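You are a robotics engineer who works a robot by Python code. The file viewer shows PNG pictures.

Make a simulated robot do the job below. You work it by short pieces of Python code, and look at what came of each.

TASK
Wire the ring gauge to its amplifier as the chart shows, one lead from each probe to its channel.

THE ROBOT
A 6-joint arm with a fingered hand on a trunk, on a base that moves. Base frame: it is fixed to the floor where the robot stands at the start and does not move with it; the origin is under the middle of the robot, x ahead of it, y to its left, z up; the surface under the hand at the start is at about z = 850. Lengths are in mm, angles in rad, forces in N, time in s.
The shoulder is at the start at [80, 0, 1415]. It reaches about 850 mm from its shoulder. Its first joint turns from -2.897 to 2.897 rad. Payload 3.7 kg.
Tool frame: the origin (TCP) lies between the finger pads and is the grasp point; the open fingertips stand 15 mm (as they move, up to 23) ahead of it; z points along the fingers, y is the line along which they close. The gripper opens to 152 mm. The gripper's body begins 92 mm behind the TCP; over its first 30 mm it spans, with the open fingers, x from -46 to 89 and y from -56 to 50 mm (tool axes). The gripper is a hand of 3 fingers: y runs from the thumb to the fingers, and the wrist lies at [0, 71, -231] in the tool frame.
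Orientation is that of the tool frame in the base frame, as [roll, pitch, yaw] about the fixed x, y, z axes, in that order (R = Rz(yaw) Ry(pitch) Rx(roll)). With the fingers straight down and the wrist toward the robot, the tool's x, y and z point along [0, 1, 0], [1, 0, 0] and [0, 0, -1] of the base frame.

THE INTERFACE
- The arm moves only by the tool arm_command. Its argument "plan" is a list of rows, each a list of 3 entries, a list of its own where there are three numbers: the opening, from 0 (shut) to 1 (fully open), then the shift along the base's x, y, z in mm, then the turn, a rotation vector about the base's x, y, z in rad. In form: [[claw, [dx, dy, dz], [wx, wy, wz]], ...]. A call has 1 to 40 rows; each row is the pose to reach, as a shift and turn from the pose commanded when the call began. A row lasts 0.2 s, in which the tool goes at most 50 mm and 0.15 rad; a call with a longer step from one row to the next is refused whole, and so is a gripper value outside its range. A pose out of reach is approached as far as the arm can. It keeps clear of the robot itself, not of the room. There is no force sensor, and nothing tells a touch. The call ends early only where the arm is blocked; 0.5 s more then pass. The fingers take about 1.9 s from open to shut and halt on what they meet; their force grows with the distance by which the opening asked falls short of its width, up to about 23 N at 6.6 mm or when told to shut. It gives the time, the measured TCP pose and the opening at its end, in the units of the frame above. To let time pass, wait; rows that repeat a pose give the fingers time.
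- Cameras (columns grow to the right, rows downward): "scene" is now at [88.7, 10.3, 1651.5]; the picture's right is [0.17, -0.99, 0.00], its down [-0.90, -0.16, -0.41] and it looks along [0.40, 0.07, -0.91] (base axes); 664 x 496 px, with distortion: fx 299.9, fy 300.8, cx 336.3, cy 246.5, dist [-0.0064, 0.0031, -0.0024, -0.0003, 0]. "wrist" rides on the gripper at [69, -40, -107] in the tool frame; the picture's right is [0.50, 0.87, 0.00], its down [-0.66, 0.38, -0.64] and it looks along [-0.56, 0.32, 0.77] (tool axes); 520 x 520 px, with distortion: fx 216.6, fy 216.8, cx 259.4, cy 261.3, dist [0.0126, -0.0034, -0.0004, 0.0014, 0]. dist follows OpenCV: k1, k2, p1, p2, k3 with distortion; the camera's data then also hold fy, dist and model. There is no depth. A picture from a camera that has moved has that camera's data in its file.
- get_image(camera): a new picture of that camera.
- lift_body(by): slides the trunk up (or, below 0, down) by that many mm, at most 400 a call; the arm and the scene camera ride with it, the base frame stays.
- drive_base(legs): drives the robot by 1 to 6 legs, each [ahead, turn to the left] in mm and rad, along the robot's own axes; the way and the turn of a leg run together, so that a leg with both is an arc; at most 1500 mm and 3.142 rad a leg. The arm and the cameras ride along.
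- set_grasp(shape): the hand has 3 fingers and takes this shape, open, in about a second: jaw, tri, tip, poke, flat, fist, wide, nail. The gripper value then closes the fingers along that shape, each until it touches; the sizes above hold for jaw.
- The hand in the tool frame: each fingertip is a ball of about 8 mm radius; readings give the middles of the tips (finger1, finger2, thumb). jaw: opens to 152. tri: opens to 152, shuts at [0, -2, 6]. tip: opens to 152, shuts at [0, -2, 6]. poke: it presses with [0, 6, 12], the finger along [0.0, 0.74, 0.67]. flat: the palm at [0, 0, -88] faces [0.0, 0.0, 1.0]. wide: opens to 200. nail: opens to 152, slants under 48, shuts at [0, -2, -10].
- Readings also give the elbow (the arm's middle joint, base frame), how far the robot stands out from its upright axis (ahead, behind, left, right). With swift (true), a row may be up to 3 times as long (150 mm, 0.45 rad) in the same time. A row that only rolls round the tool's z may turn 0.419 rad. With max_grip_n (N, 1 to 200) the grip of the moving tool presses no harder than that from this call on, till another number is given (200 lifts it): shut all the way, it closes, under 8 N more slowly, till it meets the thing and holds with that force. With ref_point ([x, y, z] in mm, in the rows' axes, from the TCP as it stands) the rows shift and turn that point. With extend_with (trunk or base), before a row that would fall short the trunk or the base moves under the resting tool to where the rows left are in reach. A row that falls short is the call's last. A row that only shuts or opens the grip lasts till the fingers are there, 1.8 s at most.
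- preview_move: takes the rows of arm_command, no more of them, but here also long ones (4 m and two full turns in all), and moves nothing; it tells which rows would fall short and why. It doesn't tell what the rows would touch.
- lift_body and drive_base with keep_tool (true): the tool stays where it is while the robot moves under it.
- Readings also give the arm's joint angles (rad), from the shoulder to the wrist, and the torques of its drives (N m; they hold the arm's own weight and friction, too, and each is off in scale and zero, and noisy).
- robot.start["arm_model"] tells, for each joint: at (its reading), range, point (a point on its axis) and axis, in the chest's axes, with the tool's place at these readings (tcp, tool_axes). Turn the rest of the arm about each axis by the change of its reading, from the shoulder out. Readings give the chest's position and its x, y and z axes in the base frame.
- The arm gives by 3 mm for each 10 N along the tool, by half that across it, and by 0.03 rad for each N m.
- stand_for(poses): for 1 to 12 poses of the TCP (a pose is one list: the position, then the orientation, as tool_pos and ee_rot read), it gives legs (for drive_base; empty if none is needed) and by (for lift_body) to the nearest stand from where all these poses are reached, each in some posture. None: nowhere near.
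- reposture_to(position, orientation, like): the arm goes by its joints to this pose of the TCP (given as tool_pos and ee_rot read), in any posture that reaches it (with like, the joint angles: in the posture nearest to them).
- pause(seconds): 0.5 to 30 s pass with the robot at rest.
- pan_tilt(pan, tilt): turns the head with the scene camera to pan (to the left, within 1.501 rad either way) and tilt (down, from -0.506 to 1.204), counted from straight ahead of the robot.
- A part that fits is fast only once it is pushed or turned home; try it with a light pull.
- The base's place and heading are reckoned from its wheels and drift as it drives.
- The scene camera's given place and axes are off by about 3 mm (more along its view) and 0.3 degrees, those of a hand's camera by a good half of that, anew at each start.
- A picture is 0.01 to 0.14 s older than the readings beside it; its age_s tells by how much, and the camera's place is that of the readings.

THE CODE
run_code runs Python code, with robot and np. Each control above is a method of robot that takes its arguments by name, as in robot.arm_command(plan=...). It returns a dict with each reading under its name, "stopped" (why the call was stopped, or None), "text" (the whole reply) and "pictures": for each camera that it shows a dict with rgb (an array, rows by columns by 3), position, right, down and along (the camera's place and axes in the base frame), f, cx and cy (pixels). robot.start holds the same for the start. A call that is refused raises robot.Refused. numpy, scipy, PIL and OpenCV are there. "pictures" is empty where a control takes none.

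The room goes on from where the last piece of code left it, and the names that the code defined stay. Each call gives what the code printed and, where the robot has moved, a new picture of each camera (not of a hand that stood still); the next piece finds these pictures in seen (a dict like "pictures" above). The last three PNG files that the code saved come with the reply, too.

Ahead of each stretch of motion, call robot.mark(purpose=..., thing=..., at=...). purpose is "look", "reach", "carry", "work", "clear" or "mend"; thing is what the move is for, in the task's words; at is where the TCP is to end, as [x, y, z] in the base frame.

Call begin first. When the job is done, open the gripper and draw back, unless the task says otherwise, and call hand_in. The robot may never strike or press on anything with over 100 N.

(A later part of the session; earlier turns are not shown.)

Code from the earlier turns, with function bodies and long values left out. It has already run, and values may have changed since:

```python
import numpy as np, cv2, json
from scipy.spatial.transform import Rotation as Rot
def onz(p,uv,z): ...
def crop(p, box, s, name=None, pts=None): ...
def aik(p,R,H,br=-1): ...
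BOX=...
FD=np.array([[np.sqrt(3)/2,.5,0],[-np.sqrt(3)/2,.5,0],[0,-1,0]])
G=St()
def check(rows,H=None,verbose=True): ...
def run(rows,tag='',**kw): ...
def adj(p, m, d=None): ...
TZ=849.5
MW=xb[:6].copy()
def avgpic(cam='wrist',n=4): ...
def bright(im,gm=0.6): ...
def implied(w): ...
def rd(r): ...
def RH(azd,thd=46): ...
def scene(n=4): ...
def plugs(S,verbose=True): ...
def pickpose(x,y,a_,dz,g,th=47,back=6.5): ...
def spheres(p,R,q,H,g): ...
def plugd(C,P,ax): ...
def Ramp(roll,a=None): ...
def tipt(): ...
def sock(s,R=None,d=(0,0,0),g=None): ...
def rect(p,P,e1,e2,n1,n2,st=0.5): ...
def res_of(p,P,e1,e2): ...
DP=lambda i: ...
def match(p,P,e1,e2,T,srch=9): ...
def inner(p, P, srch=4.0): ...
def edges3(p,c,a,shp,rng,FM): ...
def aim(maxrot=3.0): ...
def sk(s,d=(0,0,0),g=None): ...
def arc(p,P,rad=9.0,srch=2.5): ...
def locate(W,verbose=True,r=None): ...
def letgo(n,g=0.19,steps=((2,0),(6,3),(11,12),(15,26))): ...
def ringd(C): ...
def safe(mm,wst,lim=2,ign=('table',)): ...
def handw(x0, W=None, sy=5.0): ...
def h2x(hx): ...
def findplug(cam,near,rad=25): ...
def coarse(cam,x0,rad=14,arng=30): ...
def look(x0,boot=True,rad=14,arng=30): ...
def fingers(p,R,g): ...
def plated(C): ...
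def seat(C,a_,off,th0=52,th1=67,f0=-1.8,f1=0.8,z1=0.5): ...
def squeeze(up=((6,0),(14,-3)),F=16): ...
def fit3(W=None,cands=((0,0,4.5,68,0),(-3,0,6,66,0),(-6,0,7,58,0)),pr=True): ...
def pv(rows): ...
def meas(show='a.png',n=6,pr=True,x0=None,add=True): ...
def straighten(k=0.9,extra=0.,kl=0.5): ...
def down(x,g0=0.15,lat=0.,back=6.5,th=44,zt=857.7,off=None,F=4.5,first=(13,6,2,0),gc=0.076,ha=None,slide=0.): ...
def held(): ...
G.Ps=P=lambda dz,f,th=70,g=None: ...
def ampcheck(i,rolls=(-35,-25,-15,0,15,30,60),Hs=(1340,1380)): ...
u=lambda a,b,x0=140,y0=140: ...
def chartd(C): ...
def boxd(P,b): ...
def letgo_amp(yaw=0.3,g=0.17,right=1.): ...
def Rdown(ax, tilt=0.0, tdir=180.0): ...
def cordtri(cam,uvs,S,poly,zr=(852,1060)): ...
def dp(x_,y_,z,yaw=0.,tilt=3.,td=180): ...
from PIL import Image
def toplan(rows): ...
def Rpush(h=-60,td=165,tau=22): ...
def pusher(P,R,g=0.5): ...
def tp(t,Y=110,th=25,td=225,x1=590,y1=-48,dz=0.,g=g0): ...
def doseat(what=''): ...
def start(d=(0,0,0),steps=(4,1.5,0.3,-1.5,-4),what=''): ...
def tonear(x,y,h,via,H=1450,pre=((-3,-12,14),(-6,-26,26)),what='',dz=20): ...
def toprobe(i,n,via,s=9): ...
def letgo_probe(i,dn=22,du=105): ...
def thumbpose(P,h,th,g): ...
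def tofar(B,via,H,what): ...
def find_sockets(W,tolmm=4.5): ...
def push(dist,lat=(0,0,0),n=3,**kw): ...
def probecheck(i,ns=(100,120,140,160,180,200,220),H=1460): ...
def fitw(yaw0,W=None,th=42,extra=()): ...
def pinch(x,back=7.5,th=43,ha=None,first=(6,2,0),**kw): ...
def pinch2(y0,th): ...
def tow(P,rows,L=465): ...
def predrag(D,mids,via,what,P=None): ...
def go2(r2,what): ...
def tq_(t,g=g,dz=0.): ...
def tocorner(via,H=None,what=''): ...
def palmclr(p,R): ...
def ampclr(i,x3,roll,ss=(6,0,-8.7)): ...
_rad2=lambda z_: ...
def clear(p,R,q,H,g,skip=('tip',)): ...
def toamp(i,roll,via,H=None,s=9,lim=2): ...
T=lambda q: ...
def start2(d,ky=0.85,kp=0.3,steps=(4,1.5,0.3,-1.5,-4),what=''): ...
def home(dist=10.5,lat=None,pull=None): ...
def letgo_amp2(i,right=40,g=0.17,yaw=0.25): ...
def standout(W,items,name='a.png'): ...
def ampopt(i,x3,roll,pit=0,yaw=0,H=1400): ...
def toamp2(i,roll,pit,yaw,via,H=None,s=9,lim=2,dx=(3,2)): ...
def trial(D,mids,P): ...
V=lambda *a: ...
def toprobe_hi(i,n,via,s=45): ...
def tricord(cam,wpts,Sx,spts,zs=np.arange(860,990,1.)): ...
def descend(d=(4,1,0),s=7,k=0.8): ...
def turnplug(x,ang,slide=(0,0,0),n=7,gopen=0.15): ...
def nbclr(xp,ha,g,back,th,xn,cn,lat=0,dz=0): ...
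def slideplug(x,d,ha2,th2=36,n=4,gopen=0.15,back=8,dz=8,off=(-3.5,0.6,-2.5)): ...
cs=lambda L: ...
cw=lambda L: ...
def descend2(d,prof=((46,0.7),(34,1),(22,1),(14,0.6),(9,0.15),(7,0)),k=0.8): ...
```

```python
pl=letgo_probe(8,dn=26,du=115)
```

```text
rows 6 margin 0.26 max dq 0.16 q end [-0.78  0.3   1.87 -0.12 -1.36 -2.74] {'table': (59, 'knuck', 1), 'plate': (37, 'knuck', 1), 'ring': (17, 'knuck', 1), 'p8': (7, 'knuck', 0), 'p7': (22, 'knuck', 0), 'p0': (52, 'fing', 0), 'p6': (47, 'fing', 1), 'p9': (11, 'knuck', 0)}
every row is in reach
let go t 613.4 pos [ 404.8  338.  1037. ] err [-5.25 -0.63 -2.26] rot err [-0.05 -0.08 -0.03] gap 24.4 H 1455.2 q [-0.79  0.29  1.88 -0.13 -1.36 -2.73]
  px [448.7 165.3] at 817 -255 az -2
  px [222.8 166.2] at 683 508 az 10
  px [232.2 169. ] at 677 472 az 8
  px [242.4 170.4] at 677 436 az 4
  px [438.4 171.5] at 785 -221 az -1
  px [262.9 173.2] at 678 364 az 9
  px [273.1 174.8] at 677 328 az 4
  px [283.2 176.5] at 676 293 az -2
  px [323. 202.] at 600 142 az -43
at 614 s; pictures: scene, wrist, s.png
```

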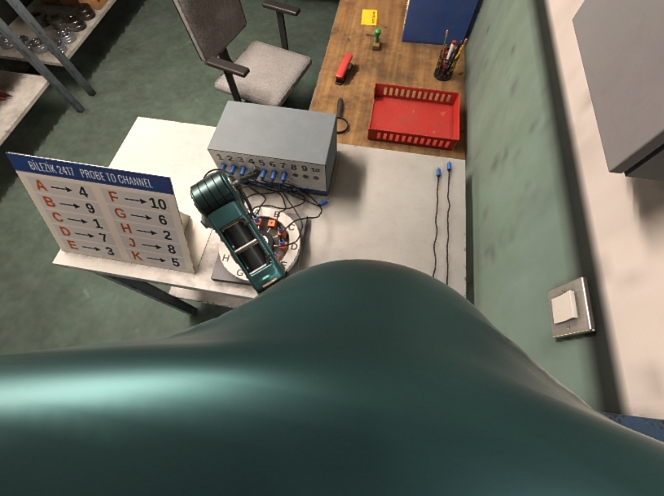

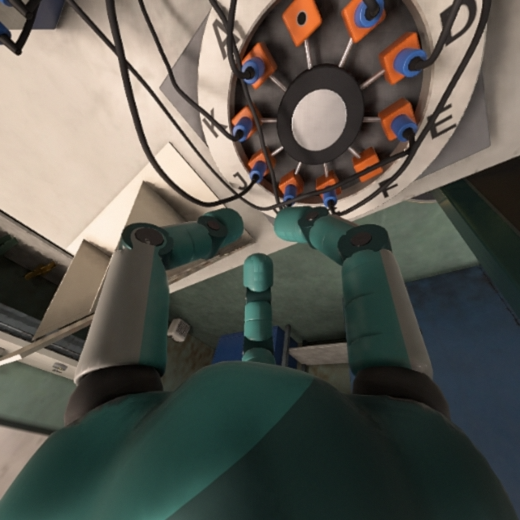

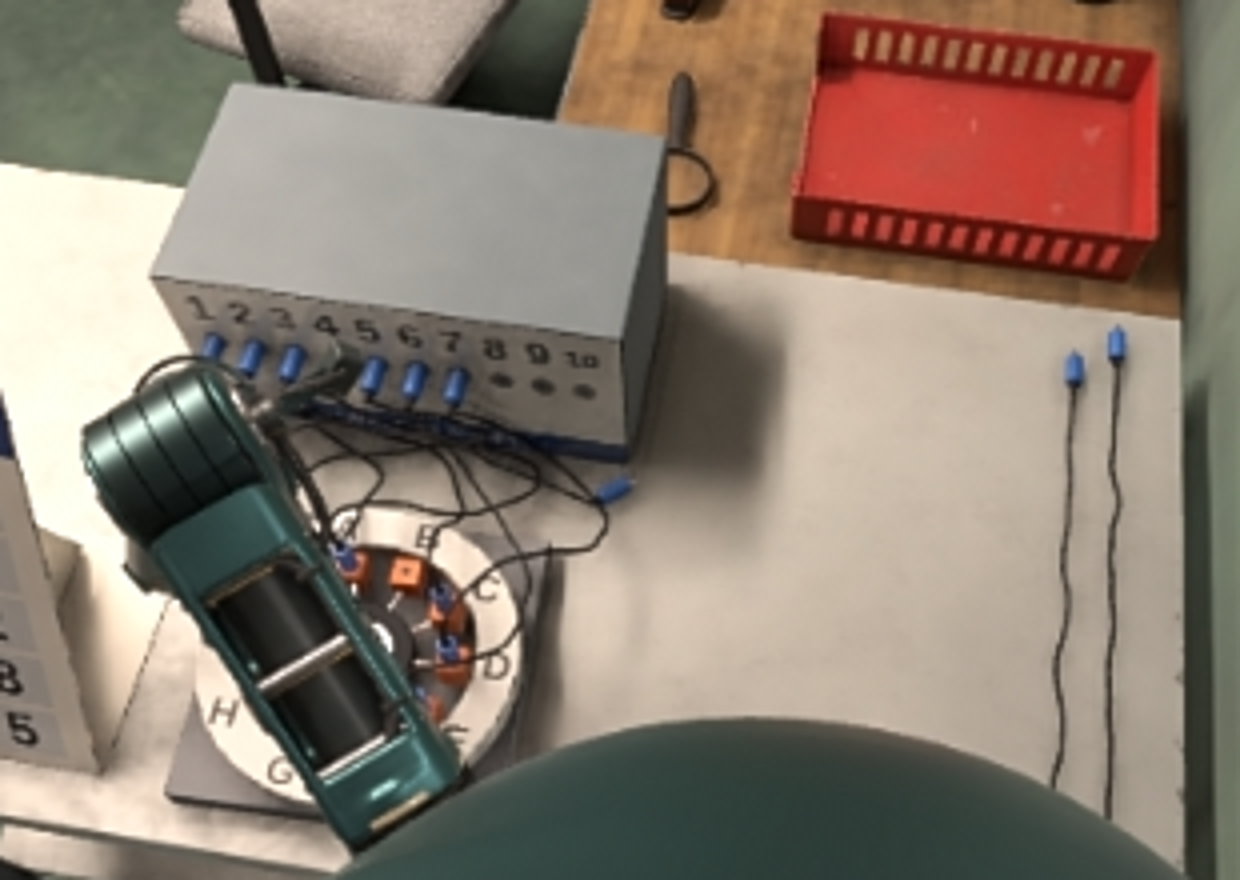

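```python
S=scene(); im=bright(crop(S,(280,170,350,230),14),0.7); Image.fromarray(im).save('s.png')
for h in (-55,-43,-30,-20,-10,0,15):
    for th in (24,35,45):
        B=pickpose(600,142,h,2,0.14,th=th,back=6); q,m=aik(B[0],B[1],1455)
        print(h,th,round(m,2),{k:v for k,v in clear(B[0],B[1],q,1455,0.14).items() if v[0]<15 and k!='table'})
```

```text
-55 24 0.26 {'amp': (-22, 'cam')}
-55 35 0.23 {'amp': (-22, 'cam')}
-55 45 0.13 {'amp': (-19, 'cam'), 'plate': (11, 'fing'), 'c6': (8, 'palm')}
-43 24 0.31 {'amp': (-22, 'cam')}
-43 35 0.37 {'amp': (-16, 'cam')}
-43 45 0.33 {'amp': (0, 'cam')}
-30 24 0.34 {'amp': (-20, 'cam')}
-30 35 0.46 {'amp': (-1, 'knuck')}
-30 45 0.49 {'amp': (4, 'knuck')}
-20 24 0.33 {'amp': (-8, 'fing')}
-20 35 0.5 {'amp': (-3, 'knuck')}
-20 45 0.56 {'amp': (3, 'knuck')}
-10 24 0.29 {'amp': (-12, 'fing')}
-10 35 0.5 {'amp': (-4, 'knuck')}
-10 45 0.6 {'amp': (2, 'knuck'), 'plate': (11, 'fing')}
0 24 0.23 {'amp': (-12, 'fing')}
0 35 0.47 {'amp': (-5, 'knuck'), 'plate': (11, 'fing')}
0 45 0.58 {'amp': (2, 'knuck'), 'plate': (3, 'fing')}
15 24 0.11 {'amp': (-12, 'fing')}
15 35 0.35 {'amp': (-4, 'knuck'), 'plate': (7, 'fing')}
15 45 0.48 {'amp': (2, 'knuck'), 'plate': (1, 'fing')}
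at 614 s; pictures: s.png
```

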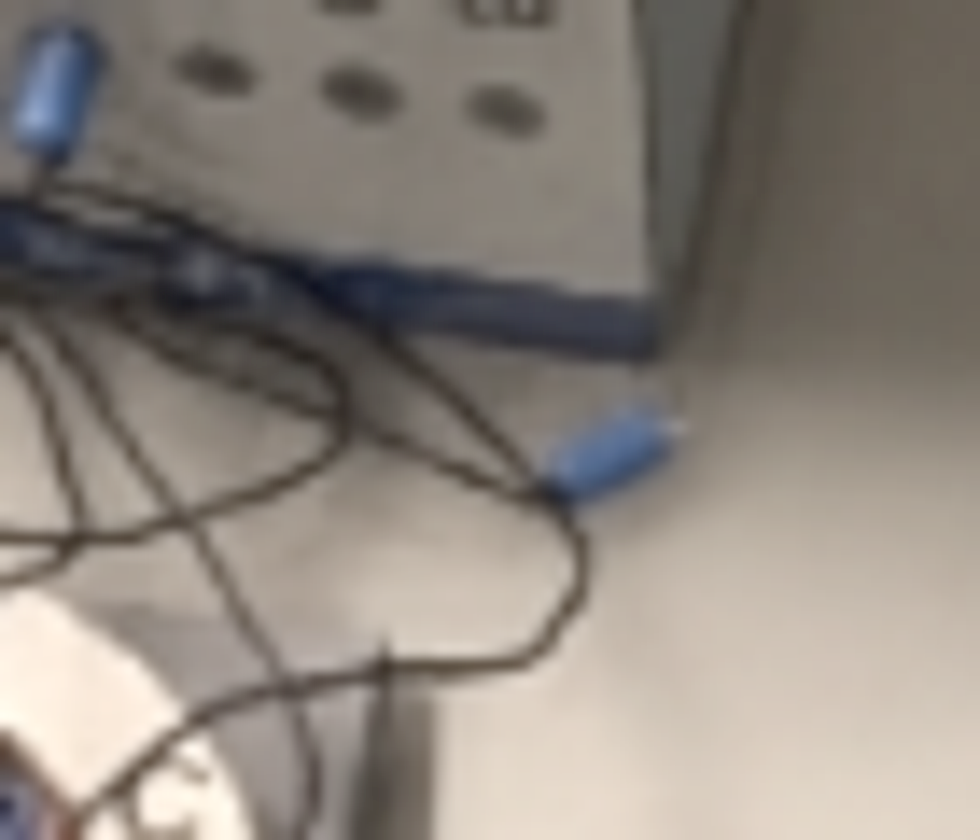

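```python
print({k:np.round(v).tolist() for k,v in BOX.items() if k in('amp','plate')})
for h in (-36,-30,-24,-18):
    for dz in (0,15,30,50):
        B=pickpose(600,142,h,dz,0.14,th=45,back=8.5); q,m=aik(B[0],B[1],1455)
        Sp=spheres(B[0],B[1],q,1455,0.14); camc=[(s[0].round(),s[1]) for s in Sp if s[2]=='cam']
        print(h,dz,round(m,2),{k:v for k,v in clear(B[0],B[1],q,1455,0.14).items() if v[0]<20 and k!='table'},camc if dz==0 else '')
```

```text
Traceback (most recent call last):
  File "code360", line 1, in <module>
    print({k:np.round(v).tolist() for k,v in BOX.items() if k in('amp','plate')})
             ~~~~~~~~^^^
TypeError: loop of ufunc does not support argument 0 of type function which has no callable rint method
at 614 s; pictures: none, as the robot has not moved
```

```python
print(BOX['amp'],BOX['plate'])
for h in (-36,-30,-24,-18):
    for dz in (0,15,30,50):
        B=pickpose(600,142,h,dz,0.14,th=45,back=8.5); q,m=aik(B[0],B[1],1455)
        Sp=spheres(B[0],B[1],q,1455,0.14); camc=[(s[0].round(),s[1]) for s in Sp if s[2]=='cam']
        print(h,dz,round(m,2),{k:v for k,v in clear(B[0],B[1],q,1455,0.14).items() if v[0]<20 and k!='table'},camc if dz==0 else '')
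```

```text
((627, 136, 840), (850, 486, 1010)) <function plated at 0x7f2dd652df80>
-36 0 0.42 {'amp': (7, 'knuck'), 'ring': (15, 'palm'), 'c6': (17, 'cam')} [(array([592., 233., 977.]), 22)]
-36 15 0.52 {'amp': (7, 'knuck')} 
-36 30 0.62 {'amp': (7, 'knuck')} 
-36 50 0.75 {'amp': (7, 'knuck')} 
-30 0 0.48 {'amp': (6, 'knuck'), 'ring': (16, 'palm'), 'c6': (19, 'cam')} [(array([582., 232., 977.]), 22)]
-30 15 0.59 {'amp': (6, 'knuck')} 
-30 30 0.69 {'amp': (6, 'knuck')} 
-30 50 0.83 {'amp': (6, 'knuck')} 
-24 0 0.54 {'amp': (6, 'knuck'), 'ring': (18, 'palm')} [(array([573., 230., 977.]), 22)]
-24 15 0.64 {'amp': (6, 'knuck')} 
-24 30 0.75 {'amp': (6, 'knuck')} 
-24 50 0.88 {'amp': (6, 'knuck')} 
-18 0 0.57 {'amp': (5, 'knuck'), 'plate': (15, 'fing')} [(array([564., 226., 977.]), 22)]
-18 15 0.68 {'amp': (5, 'knuck')} 
-18 30 0.79 {'amp': (5, 'knuck')} 
-18 50 0.92 {'amp': (5, 'knuck')}
at 614 s; pictures: none, as the robot has not moved
```

```python
B=pickpose(597,141,-32,21,0.15,th=45,back=8.5)
tofar(B,[(450,215,1075),(540,125,1010),B[0]+[-14,-8,40]],G.H,'second plug of the lead from probe J')
S=scene(); crop(S,(170,80,480,300),4,'s.png')
x,im=look([600,142,-45],rad=16,arng=35); Image.fromarray(im).save('a.png'); Image.fromarray(bright(crop(G.W,(0,60,420,380),2.6),0.6)).save('w.png')
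```

```text
rows 35 margin 0.31 max dq 0.19 q end [-0.43  0.33  1.13  0.06 -0.76  1.76] {'amp': (9, 'knuck', 34), 'table': (20, 'knuck', 34), 'plate': (26, 'fing', 30), 'ring': (34, 'fing', 30), 'p8': (20, 'palm', 30), 'p4': (20, 'palm', 27), 'c6': (36, 'cam', 34), 'p0': (20, 'palm', 31), 'p3': (20, 'palm', 27), 'c5': (56, 'cam', 33), 'p2': (20, 'palm', 28), 'p9': (20, 'palm', 31)}
rows 1 margin 0.63 max dq 0.00 q end [-0.43  0.33  1.13  0.06 -0.76  1.76] {'amp': (9, 'knuck', 0), 'table': (20, 'knuck', 0), 'plate': (35, 'fing', 0), 'ring': (34, 'palm', 0), 'c6': (36, 'cam', 0), 'p0': (20, 'palm', 0), 'p3': (20, 'palm', 0), 'c5': (56, 'cam', 0), 'p2': (20, 'palm', 0), 'p9': (20, 'palm', 0)}
every row is in reach
over t 621.0 pos [588.4 145.4 886.5] err [-2.71  0.72 -2.47] rot err [ 0.21 -0.2   0.25] gap 22.7 H 1455.2 q [-0.43  0.32  1.13  0.07 -0.75  1.76]
   tips [[20.2, -0.0, 6.1], [-9.0, 17.3, 5.6], [-9.7, -16.8, 5.4]] pinch 34.2 gap 22.7 tq [0.31, 9.63, 1.12, 4.09, -0.06, 1.15, 0.11]
  coarse [613.49 134.28 -50.3 ] lying [613.83 133.93 -49.27] res 0.25 n 101 implied-cmd [-3.52  1.89 -2.42]
at 621 s; pictures: scene, wrist, s.png, a.png, w.png
```

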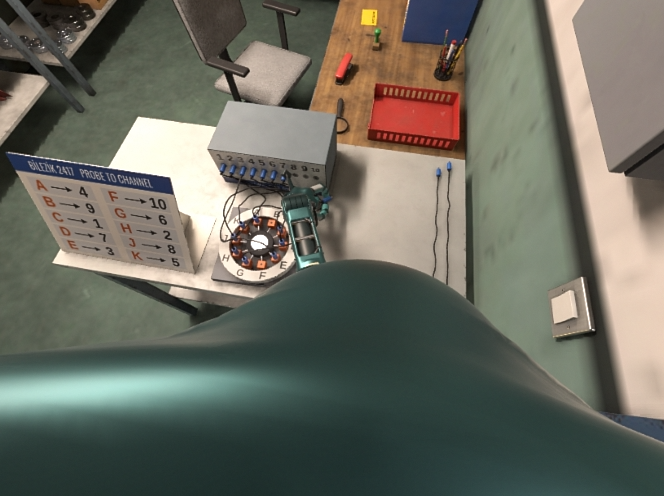

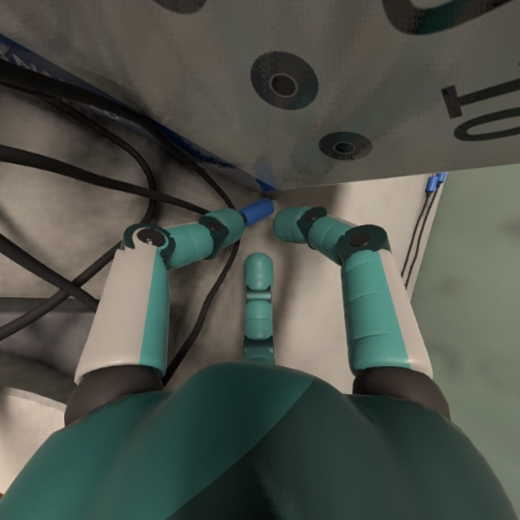

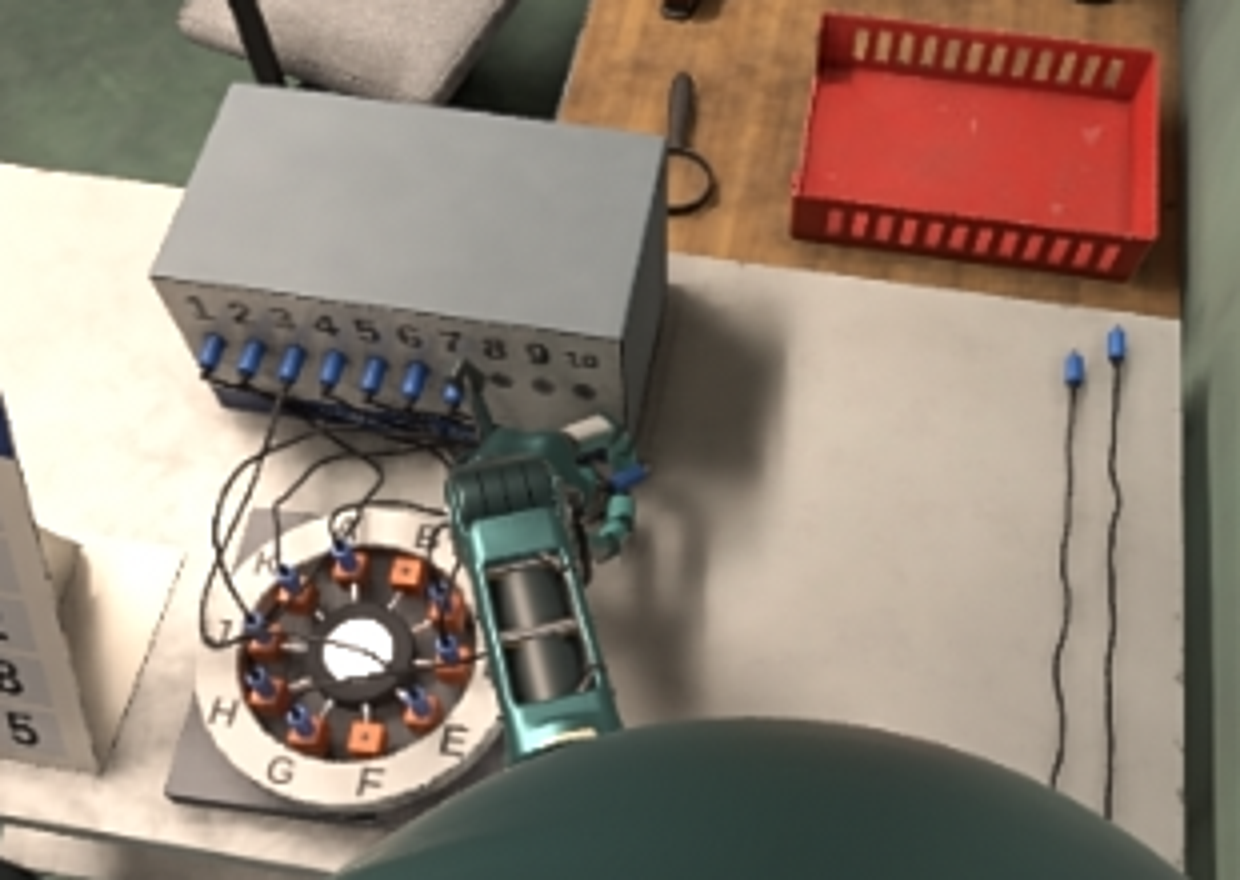

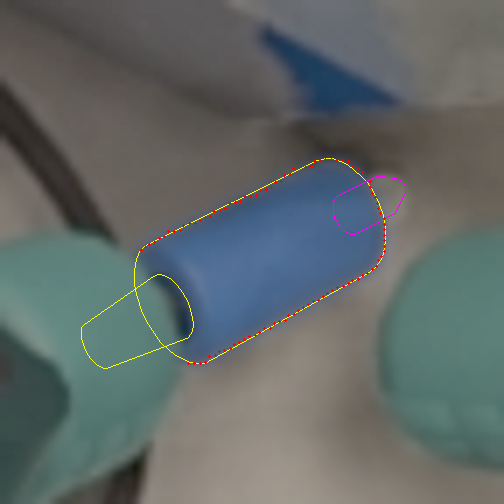

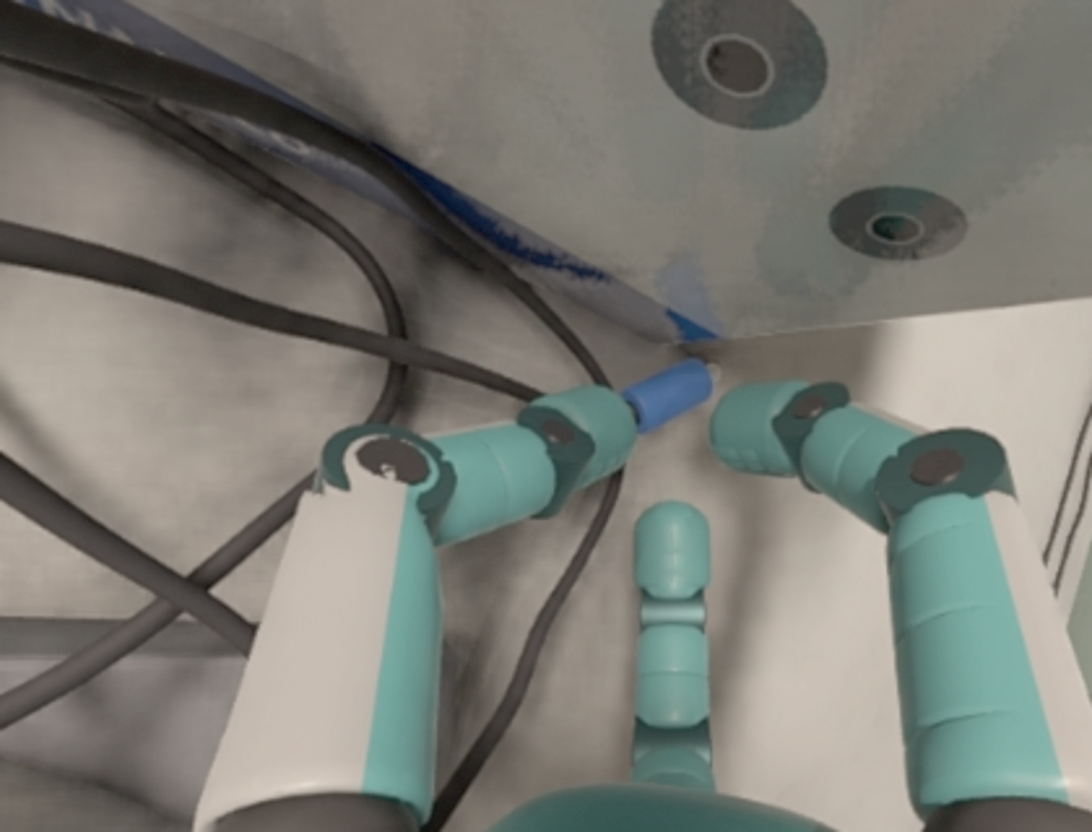

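```python
xj=x.copy(); Wj=G.W; offj=G.pt-G.p
def tippose(P,k,h,th,g): R=RH(h,th); return (np.array(P,float)-R@(FD[k]*(8+77.5*g)+[0,0,6]),R,g)
def ampd(C): return boxd(C,BOX['amp'])
for h in (-48,-42,-36,-30):
    for th in (45,52,58):
        for g in (0.15,0.25,0.35):
            B=tippose((615,152,863.5),1,h,th,g); q,m=aik(B[0],B[1],G.H); C,r_=fingers(B[0],B[1],g); d=ampd(C)-r_
            cl=clear(B[0],B[1],q,G.H,g); Sp=spheres(B[0],B[1],q,G.H,g); cm=[s for s in Sp if s[2]=='cam'][0]
            print(h,th,g,'m %.2f'%m,'top %.1f left %.1f'%(d[:20].min(),d[40:].min()),'cam %.0f'%(ampd(cm[0][None])[0]-cm[1]),'table %.1f'%(C[:,2]-r_-TZ).min(),{k:v for k,v in cl.items() if v[0]<12 and k not in('table','amp')})
```

```text
-48 45 0.15 m -0.04 top -12.3 left -12.0 cam -22 table 4.2 {'c6': (-12, 'palm')}
-48 45 0.25 m -0.08 top -12.7 left -12.7 cam -22 table 4.2 {'c6': (-15, 'palm')}
-48 45 0.35 m -0.11 top -13.0 left -13.0 cam -22 table 4.2 {'c6': (-17, 'palm')}
-48 52 0.15 m -0.12 top -12.0 left -12.0 cam -22 table 3.9 {'c6': (-17, 'palm')}
-48 52 0.25 m -0.15 top -12.3 left -12.3 cam -22 table 4.2 {'c6': (-22, 'palm'), 'c5': (7, 'palm')}
-48 52 0.35 m -0.19 top -12.7 left -12.7 cam -22 table 4.2 {'c6': (-27, 'palm'), 'c5': (4, 'palm')}
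-48 58 0.15 m -0.21 top -11.0 left -12.0 cam -22 table 2.9 {'ring': (9, 'palm'), 'c6': (-17, 'palm'), 'c5': (8, 'cam')}
-48 58 0.25 m -0.24 top -12.0 left -12.3 cam -22 table 3.3 {'c6': (-24, 'palm'), 'c5': (3, 'palm')}
-48 58 0.35 m -0.27 top -12.3 left -12.7 cam -22 table 3.9 {'c6': (-31, 'palm'), 'c5': (-2, 'palm')}
-42 45 0.15 m 0.10 top -12.3 left -11.0 cam -22 table 4.2 {'c6': (-5, 'palm')}
-42 45 0.25 m 0.07 top -12.7 left -12.0 cam -22 table 4.2 {'c6': (-10, 'palm')}
-42 45 0.35 m -0.02 top -13.0 left -12.3 cam -22 table 4.2 {'c6': (-13, 'palm')}
-42 52 0.15 m -0.01 top -12.0 left -10.5 cam -19 table 3.9 {'c6': (-8, 'palm')}
-42 52 0.25 m -0.04 top -12.3 left -12.0 cam -22 table 4.2 {'c6': (-14, 'palm')}
-42 52 0.35 m -0.07 top -12.7 left -12.3 cam -22 table 4.2 {'c6': (-20, 'palm'), 'c5': (9, 'palm')}
-42 58 0.15 m -0.09 top -10.5 left -10.5 cam -11 table 2.9 {'plate': (10, 'fing'), 'ring': (6, 'palm'), 'c6': (-7, 'palm'), 'c5': (7, 'cam')}
-42 58 0.25 m -0.12 top -12.0 left -12.0 cam -17 table 3.3 {'ring': (11, 'palm'), 'c6': (-14, 'palm'), 'c5': (7, 'cam')}
-42 58 0.35 m -0.15 top -12.3 left -12.3 cam -22 table 3.9 {'c6': (-21, 'palm'), 'c5': (6, 'palm')}
-36 45 0.15 m 0.19 top -12.0 left -10.5 cam -20 table 4.2 {'c6': (3, 'palm')}
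-36 45 0.25 m 0.15 top -12.4 left -11.0 cam -22 table 4.2 {'c6': (-3, 'palm')}
-36 45 0.35 m 0.11 top -12.7 left -12.0 cam -22 table 4.2 {'c6': (-8, 'palm')}
-36 52 0.15 m 0.14 top -11.5 left -10.5 cam -8 table 3.9 {'c6': (2, 'palm')}
-36 52 0.25 m 0.11 top -12.0 left -10.6 cam -14 table 4.2 {'c6': (-5, 'palm')}
-36 52 0.35 m 0.08 top -12.3 left -12.0 cam -20 table 4.2 {'c6': (-11, 'palm')}
-36 58 0.15 m 0.07 top -10.5 left -10.5 cam 1 table 2.9 {'plate': (10, 'fing'), 'ring': (3, 'palm'), 'c6': (-4, 'cam'), 'c5': (8, 'cam')}
-36 58 0.25 m -0.00 top -11.9 left -10.5 cam -4 table 3.3 {'ring': (8, 'palm'), 'c6': (-4, 'palm'), 'c5': (7, 'cam')}
-36 58 0.35 m -0.03 top -12.0 left -11.5 cam -10 table 3.9 {'c6': (-11, 'palm'), 'c5': (8, 'cam')}
-30 45 0.15 m 0.26 top -12.0 left -10.2 cam -9 table 4.2 {'c6': (11, 'palm')}
-30 45 0.25 m 0.22 top -12.3 left -10.5 cam -15 table 4.2 {'c6': (5, 'palm')}
-30 45 0.35 m 0.19 top -12.7 left -10.5 cam -21 table 4.2 {'c6': (-1, 'palm')}
-30 52 0.15 m 0.23 top -11.3 left -10.2 cam 3 table 3.9 {'c6': (3, 'cam')}
-30 52 0.25 m 0.20 top -12.0 left -10.5 cam -2 table 4.2 {'c6': (4, 'palm')}
-30 52 0.35 m 0.17 top -12.3 left -10.5 cam -8 table 4.2 {'c6': (-2, 'palm')}
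-30 58 0.15 m 0.17 top -10.5 left -10.2 cam 13 table 2.9 {'plate': (11, 'fing'), 'ring': (2, 'palm'), 'c6': (-1, 'cam')}
-30 58 0.25 m 0.15 top -11.5 left -10.5 cam 8 table 3.3 {'ring': (6, 'palm'), 'c6': (3, 'cam'), 'c5': (11, 'cam')}
-30 58 0.35 m 0.13 top -12.0 left -10.5 cam 3 table 3.9 {'ring': (10, 'palm'), 'c6': (-1, 'palm'), 'c5': (8, 'cam')}
at 621 s; pictures: none, as the robot has not moved
```

```python
for h in (-50,-44,-38,-30):
    for th in (45,52,58):
        for g in (0.15,0.25,0.35):
            B=tippose((615,152,863.5),2,h,th,g); q,m=aik(B[0],B[1],G.H); C,r_=fingers(B[0],B[1],g); d=ampd(C)-r_
            cl=clear(B[0],B[1],q,G.H,g); Sp=spheres(B[0],B[1],q,G.H,g); cm=[s for s in Sp if s[2]=='cam'][0]
            print(h,th,g,'m %.2f'%m,'top %.1f left %.1f'%(d[:20].min(),d[40:].min()),'cam %.0f'%(ampd(cm[0][None])[0]-cm[1]),'table %.1f'%(C[:,2]-r_-TZ).min(),{k:v for k,v in cl.items() if v[0]<12 and k not in('table','amp')})
```

```text
-50 45 0.15 m 0.23 top 5.4 left 0.9 cam -17 table 4.2 {}
-50 45 0.25 m 0.29 top 11.0 left 1.5 cam -14 table 4.2 {}
-50 45 0.35 m 0.36 top 17.3 left 2.6 cam -11 table 4.2 {}
-50 52 0.15 m 0.14 top 5.7 left 1.2 cam -8 table 3.9 {}
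-50 52 0.25 m 0.21 top 12.1 left 1.8 cam -5 table 4.2 {}
-50 52 0.35 m 0.27 top 18.6 left 2.7 cam -1 table 4.2 {}
-50 58 0.15 m -0.01 top 7.0 left 1.3 cam -1 table 2.9 {'plate': (10, 'fing'), 'ring': (2, 'palm'), 'c6': (2, 'cam')}
-50 58 0.25 m 0.11 top 12.2 left 1.9 cam 3 table 3.3 {'ring': (5, 'palm'), 'c6': (8, 'cam')}
-50 58 0.35 m 0.17 top 18.9 left 2.8 cam 7 table 3.9 {'ring': (8, 'palm')}
-44 45 0.15 m 0.32 top 3.3 left 2.8 cam -10 table 4.2 {}
-44 45 0.25 m 0.37 top 8.9 left 3.0 cam -7 table 4.2 {}
-44 45 0.35 m 0.43 top 15.2 left 3.4 cam -5 table 4.2 {}
-44 52 0.15 m 0.24 top 3.6 left 2.9 cam 0 table 3.9 {}
-44 52 0.25 m 0.31 top 10.0 left 3.2 cam 3 table 4.2 {}
-44 52 0.35 m 0.37 top 16.5 left 3.4 cam 6 table 4.2 {}
-44 58 0.15 m 0.15 top 5.0 left 3.0 cam 9 table 2.9 {'ring': (1, 'palm'), 'c6': (5, 'cam'), 'p2': (10, 'flange')}
-44 58 0.25 m 0.22 top 10.1 left 3.2 cam 12 table 3.3 {'ring': (5, 'palm')}
-44 58 0.35 m 0.28 top 16.8 left 3.4 cam 15 table 3.9 {'ring': (9, 'palm')}
-38 45 0.15 m 0.39 top 1.3 left 3.5 cam -2 table 4.2 {}
-38 45 0.25 m 0.44 top 6.8 left 3.5 cam -0 table 4.2 {}
-38 45 0.35 m 0.49 top 13.2 left 3.5 cam 2 table 4.2 {}
-38 52 0.15 m 0.33 top 1.5 left 3.5 cam 9 table 3.9 {}
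-38 52 0.25 m 0.39 top 8.0 left 3.5 cam 11 table 4.2 {}
-38 52 0.35 m 0.45 top 14.4 left 3.4 cam 13 table 4.2 {}
-38 58 0.15 m 0.26 top 3.0 left 3.5 cam 18 table 2.9 {'ring': (2, 'palm'), 'c6': (7, 'cam'), 'p2': (9, 'flange')}
-38 58 0.25 m 0.32 top 8.1 left 3.5 cam 21 table 3.3 {'ring': (6, 'palm')}
-38 58 0.35 m 0.38 top 14.7 left 3.4 cam 23 table 3.9 {'ring': (11, 'palm')}
-30 45 0.15 m 0.46 top -1.4 left 3.5 cam 8 table 4.2 {}
-30 45 0.25 m 0.50 top 4.1 left 3.5 cam 9 table 4.2 {}
-30 45 0.35 m 0.55 top 10.6 left 3.5 cam 10 table 4.2 {}
-30 52 0.15 m 0.43 top -1.2 left 3.5 cam 20 table 3.9 {}
-30 52 0.25 m 0.48 top 5.4 left 3.5 cam 21 table 4.2 {}
-30 52 0.35 m 0.53 top 11.7 left 3.5 cam 23 table 4.2 {}
-30 58 0.15 m 0.37 top 0.2 left 3.5 cam 30 table 2.9 {'ring': (5, 'palm')}
-30 58 0.25 m 0.42 top 5.4 left 3.5 cam 32 table 3.3 {'ring': (10, 'palm')}
-30 58 0.35 m 0.48 top 12.1 left 3.5 cam 33 table 3.9 {}
at 621 s; pictures: none, as the robot has not moved
```

```python
TP=lambda P,h=-33,th=49,g=0.27:(lambda B:(B[0]-offj,B[1],B[2]))(tippose(P,2,h,th,g))
rows=[TP((606,157,877),-32.5,47,0.22),TP((613.5,153.5,875))]
real=[(k[0]+offj,k[1],k[2]) for k in rows]; mm,dq,wst=check(real); safe(mm,wst,lim=2)
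robot.mark(purpose='reach',thing='second plug of the lead from probe J: thumb behind it',at=[float(v) for v in TP((614,151,863.5))[0]])
r=run(rows,'thumb'); rd(r)
x,im=look(xj,rad=14,arng=30); Image.fromarray(im).save('a.png'); Image.fromarray(bright(crop(G.W,(0,60,420,380),2.6),0.6)).save('w.png')
pt,Rt=implied(G.W); print([(pt+Rt@np.array(t)).round(1) for t in r['fingertips']])
```

```text
rows 2 margin 0.57 max dq 0.05 q end [-0.42  0.34  1.07 -0.   -0.68  1.78] {'amp': (5, 'knuck', 0), 'table': (17, 'knuck', 1), 'plate': (41, 'fing', 0), 'ring': (36, 'palm', 0), 'c6': (38, 'cam', 0), 'p0': (20, 'palm', 0), 'p2': (20, 'palm', 0), 'p9': (20, 'palm', 0)}
thumb t 621.9 pos [603.8 128.5 890. ] err [-3.73  0.6  -2.27] rot err [ 0.02 -0.04  0.2 ] gap 40.0 H 1455.2 q [-0.41  0.33  1.08  0.01 -0.68  1.76]
   tips [[28.9, -0.9, 6.3], [-14.0, 23.8, 6.9], [-14.6, -23.5, 5.8]] pinch 47.3 gap 40.0 tq [0.91, 10.03, 2.52, 4.36, -0.03, 1.17, 0.05]
  coarse [613.93 133.52 -48.58] lying [613.91 132.78 -46.06] res 0.20 n 78 implied-cmd [-4.66  1.3  -2.23]
[array([623.3, 117.1, 907.7]), array([586.7, 111.3, 875. ]), array([611.2, 151.8, 875.1])]
at 622 s; pictures: scene, wrist, a.png, w.png
```

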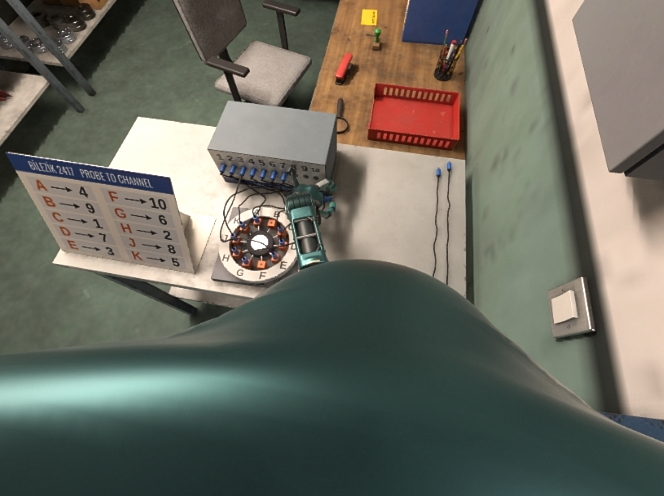

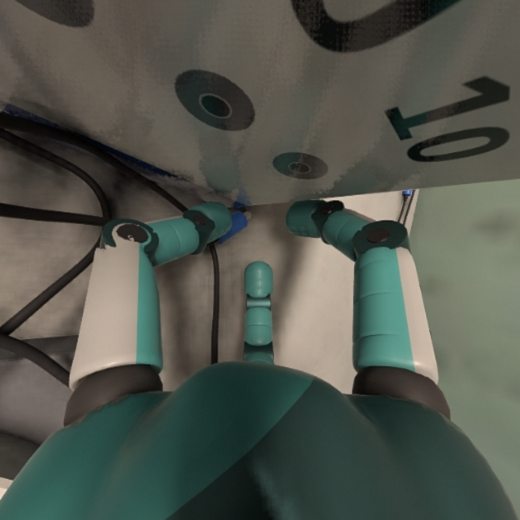

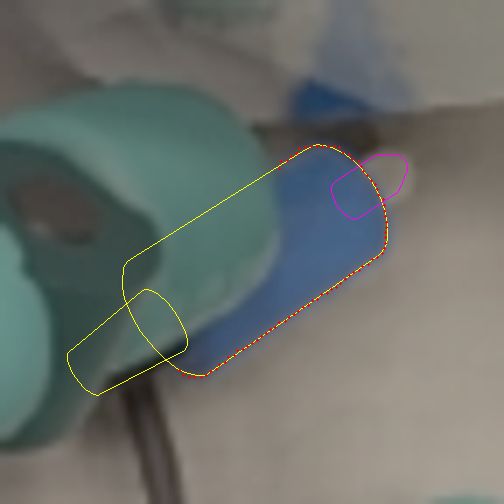

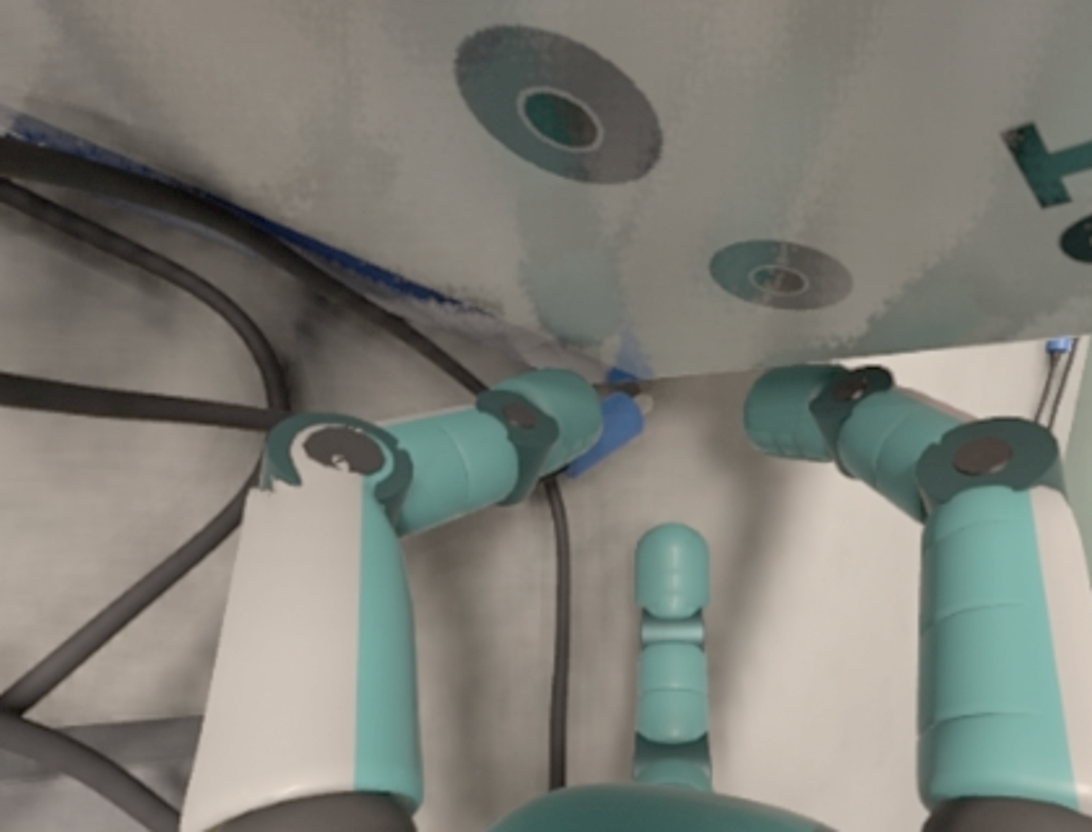

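```python
offj=offj+np.array([-2.0,-1.5,0.6])
pts=[(614.8,150.5,869),(614.5,148.3,863.5),(611.5,140,862.8),(606.5,128,862.8),(599,115,862.8),(590,102,862.8),(582,91,862.8),(578,86,863)]
rows=[TP(P) for P in pts]; real=[(k[0]+offj,k[1],k[2]) for k in rows]; mm,dq,wst=check(real); safe(mm,wst,lim=2)
robot.mark(purpose='work',thing='roll the loose plug out from the foot of the amplifier',at=[float(v) for v in rows[-1][0]])
r=run(rows,'sweep'); rd(r)
W=avgpic(); G.W=W; Image.fromarray(bright(crop(W,(0,60,420,380),2.6),0.6)).save('w.png'); S=scene(); crop(S,(170,80,480,300),4,'s.png'); plugs(S)
```

```text
rows 8 margin 0.49 max dq 0.06 q end [-0.28  0.15  1.29  0.14 -0.73  1.57] {'amp': (5, 'knuck', 0), 'table': (5, 'knuck', 2), 'plate': (29, 'fing', 3), 'ring': (29, 'palm', 1), 'c6': (34, 'cam', 1), 'p0': (20, 'palm', 0), 'p2': (20, 'palm', 0), 'p9': (20, 'palm', 5)}
sweep t 623.9 pos [571.1  63.4 876. ] err [-2.93  1.5  -3.67] rot err [ 0.11 -0.02  0.33] gap 40.4 H 1455.2 q [-0.27  0.16  1.28  0.15 -0.72  1.55]
   tips [[28.9, -0.9, 6.3], [-15.3, 24.4, 6.5], [-15.1, -24.6, 6.0]] pinch 49.1 gap 40.4 tq [0.26, 7.97, 2.6, 4.03, 0.0, 1.16, 0.08]
  px [448.6 165.5] at 816 -255 az -2
  px [222.2 167.5] at 677 508 az 5
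  px [232.2 169. ] at 677 472 az 8
  px [242.2 170.2] at 678 437 az 2
  px [252.3 171.7] at 678 401 az 5
  px [438.3 171.4] at 785 -221 az -3
  px [262.7 173.3] at 677 365 az 5
  px [273.  174.6] at 678 329 az 7
  px [283.2 176.2] at 677 293 az 2
at 624 s; pictures: scene, wrist, w.png, s.png
```

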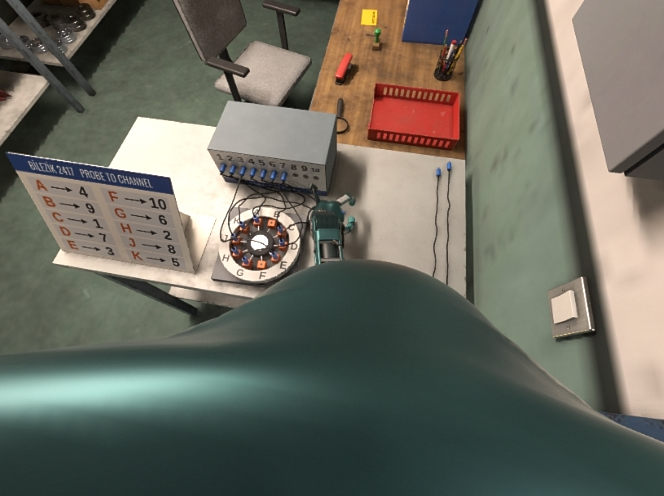

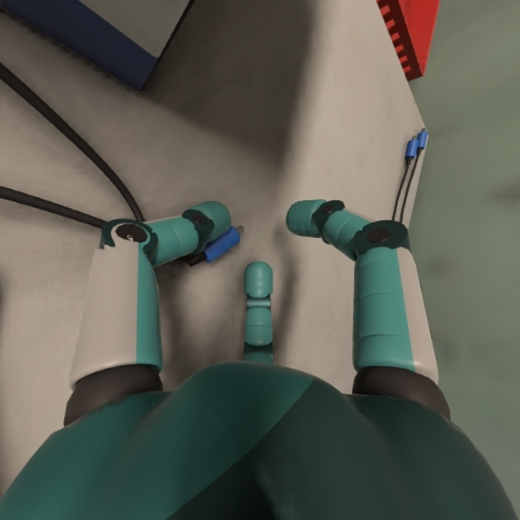

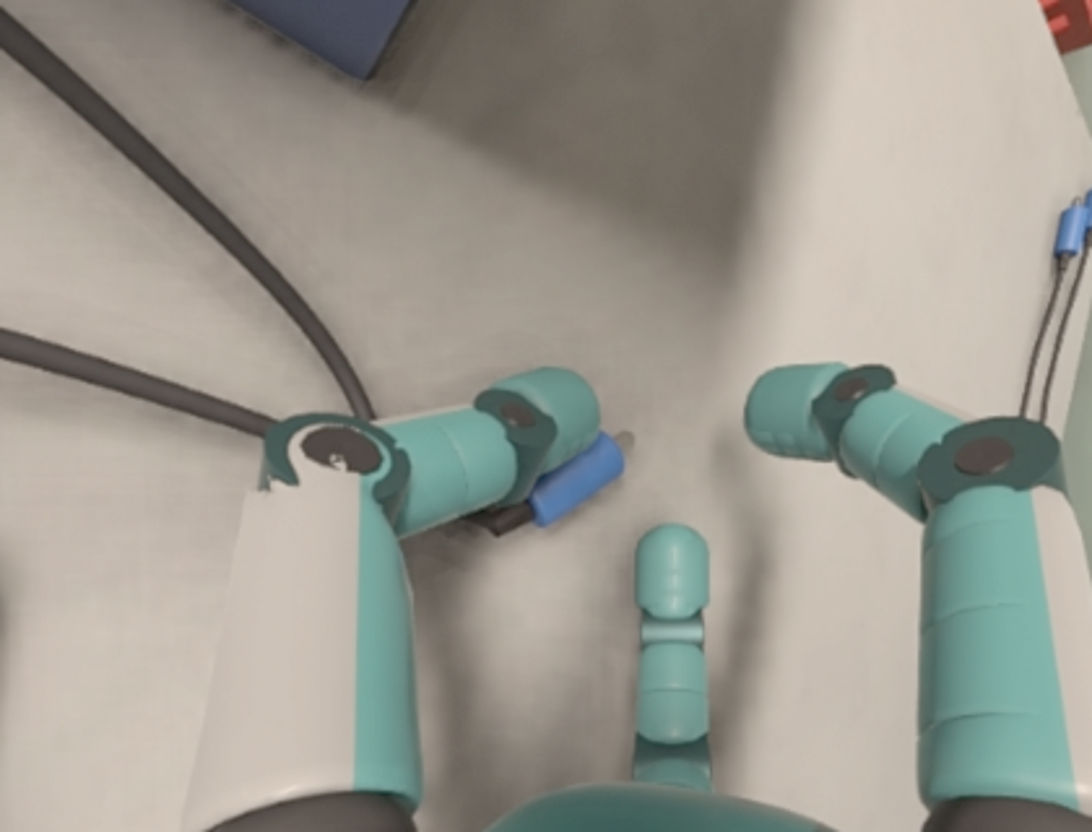

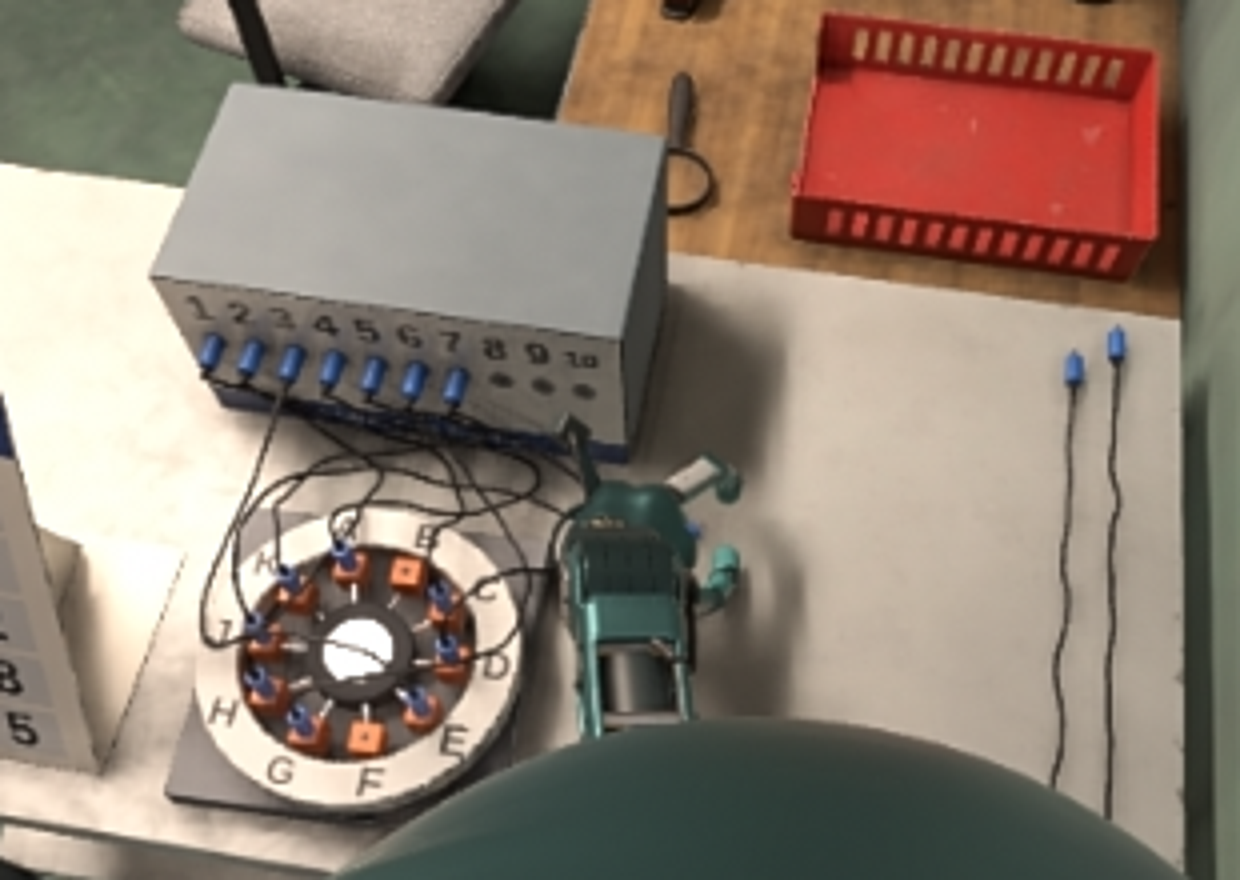

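```python
x,im=look([573,75,-42],rad=14,arng=30); Image.fromarray(im).save('a.png'); cam=adj(G.W,MW)
for z in (853,860,870):
    print(z,'J',[onz(cam,uv,z).round()[:2].tolist() for uv in [(188,262),(100,222),(0,192)]],'D',[onz(cam,uv,z).round()[:2].tolist() for uv in [(141,218),(125,190),(80,140)]])
B=pickpose(x[0],x[1],x[2],0,0.15,th=43,back=8.5); q,m=aik(B[0],B[1],G.H); print(m,{k:v for k,v in clear(B[0],B[1],q,G.H,0.15).items() if v[0]<20})
C,r_=fingers(B[0],B[1],0.15); print(np.c_[C,r_][[20,23,27,40,43,47,50]].round(1))
```

```text
coarse [566.51  79.76 -46.91] lying [566.21  79.42 -47.12] res 0.17 n 96 implied-cmd [-4.48  0.64 -3.26]
853 J [[551.0, 95.0], [562.0, 141.0], [565.0, 172.0]] D [[569.0, 124.0], [580.0, 134.0], [595.0, 153.0]]
860 J [[551.0, 98.0], [562.0, 141.0], [565.0, 170.0]] D [[569.0, 126.0], [579.0, 135.0], [593.0, 153.0]]
870 J [[552.0, 102.0], [562.0, 142.0], [564.0, 169.0]] D [[568.0, 128.0], [578.0, 136.0], [590.0, 153.0]]
0.6825807822434626 {'table': (0, 'knuck')}
[[547.1  74.9 856.8   8.5]
 [536.9  75.9 859.2  10. ]
 [526.7  76.8 861.7  10.5]
 [572.1  98.1 856.8   8.5]
 [571.9 108.4 859.2  10. ]
 [571.7 118.7 861.7  10.5]
 [568.8 127.8 867.5  10.5]]
at 624 s; pictures: a.png
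```

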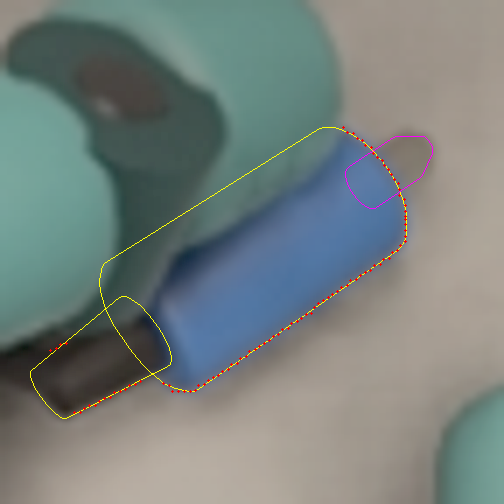

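```python
offj=G.pt-G.p; pt,Rt=implied(G.W); t0=pt+Rt@(FD[2]*(8+77.5*G.g)+[0,0,6]); print(t0)
xn=np.array([x[0]-9.5,x[1]-14,x[2]]); Bh=pickpose(xn[0],xn[1],-45,9,0.16,th=43,back=7); Bh=(Bh[0]-offj,Bh[1],Bh[2])
rows=[TP(t0+[-4,-5.5,1],-34,48),TP(t0+[-9.5,-13,1.5],-37,47),TP(t0+[-11,-15.5,1.5],-38,46),TP(t0+[-10,-11,4],-41,45,0.22),Bh]
real=[(k[0]+offj,k[1],k[2]) for k in rows]; mm,dq,wst=check(real); safe(mm,wst,lim=2); r=run(rows,'roll'); rd(r)
x,im=look(xn,rad=16,arng=30); Image.fromarray(im).save('a.png'); Image.fromarray(bright(crop(G.W,(0,60,420,380),2.6),0.6)).save('w.png')
```

```text
[578.92  86.29 861.54]
rows 5 margin 0.86 max dq 0.16 q end [-0.34  0.19  1.29 -0.03 -0.81  1.95] {'amp': (38, 'cam', 4), 'table': (5, 'knuck', 0), 'plate': (40, 'fing', 4), 'ring': (48, 'palm', 4), 'p0': (20, 'palm', 0), 'p3': (20, 'palm', 4), 'p2': (20, 'palm', 0), 'p9': (20, 'palm', 0)}
roll t 625.3 pos [554.1  68.6 878.1] err [-3.5   0.23 -2.07] rot err [-0.26 -0.1   0.06] gap 27.6 H 1455.2 q [-0.34  0.19  1.3  -0.03 -0.81  1.95]
   tips [[19.9, -0.1, 5.4], [-9.4, 15.7, 4.5], [-10.6, -18.0, 4.6]] pinch 33.7 gap 27.6 tq [1.29, 8.81, 1.85, 4.59, 0.07, 0.9, 0.1]
  coarse [555.63  68.85 -66.63] lying [555.38  68.3  -64.65] res 0.25 n 94 implied-cmd [-3.72  0.31 -0.2 ]
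at 625 s; pictures: scene, wrist, a.png, w.png
```

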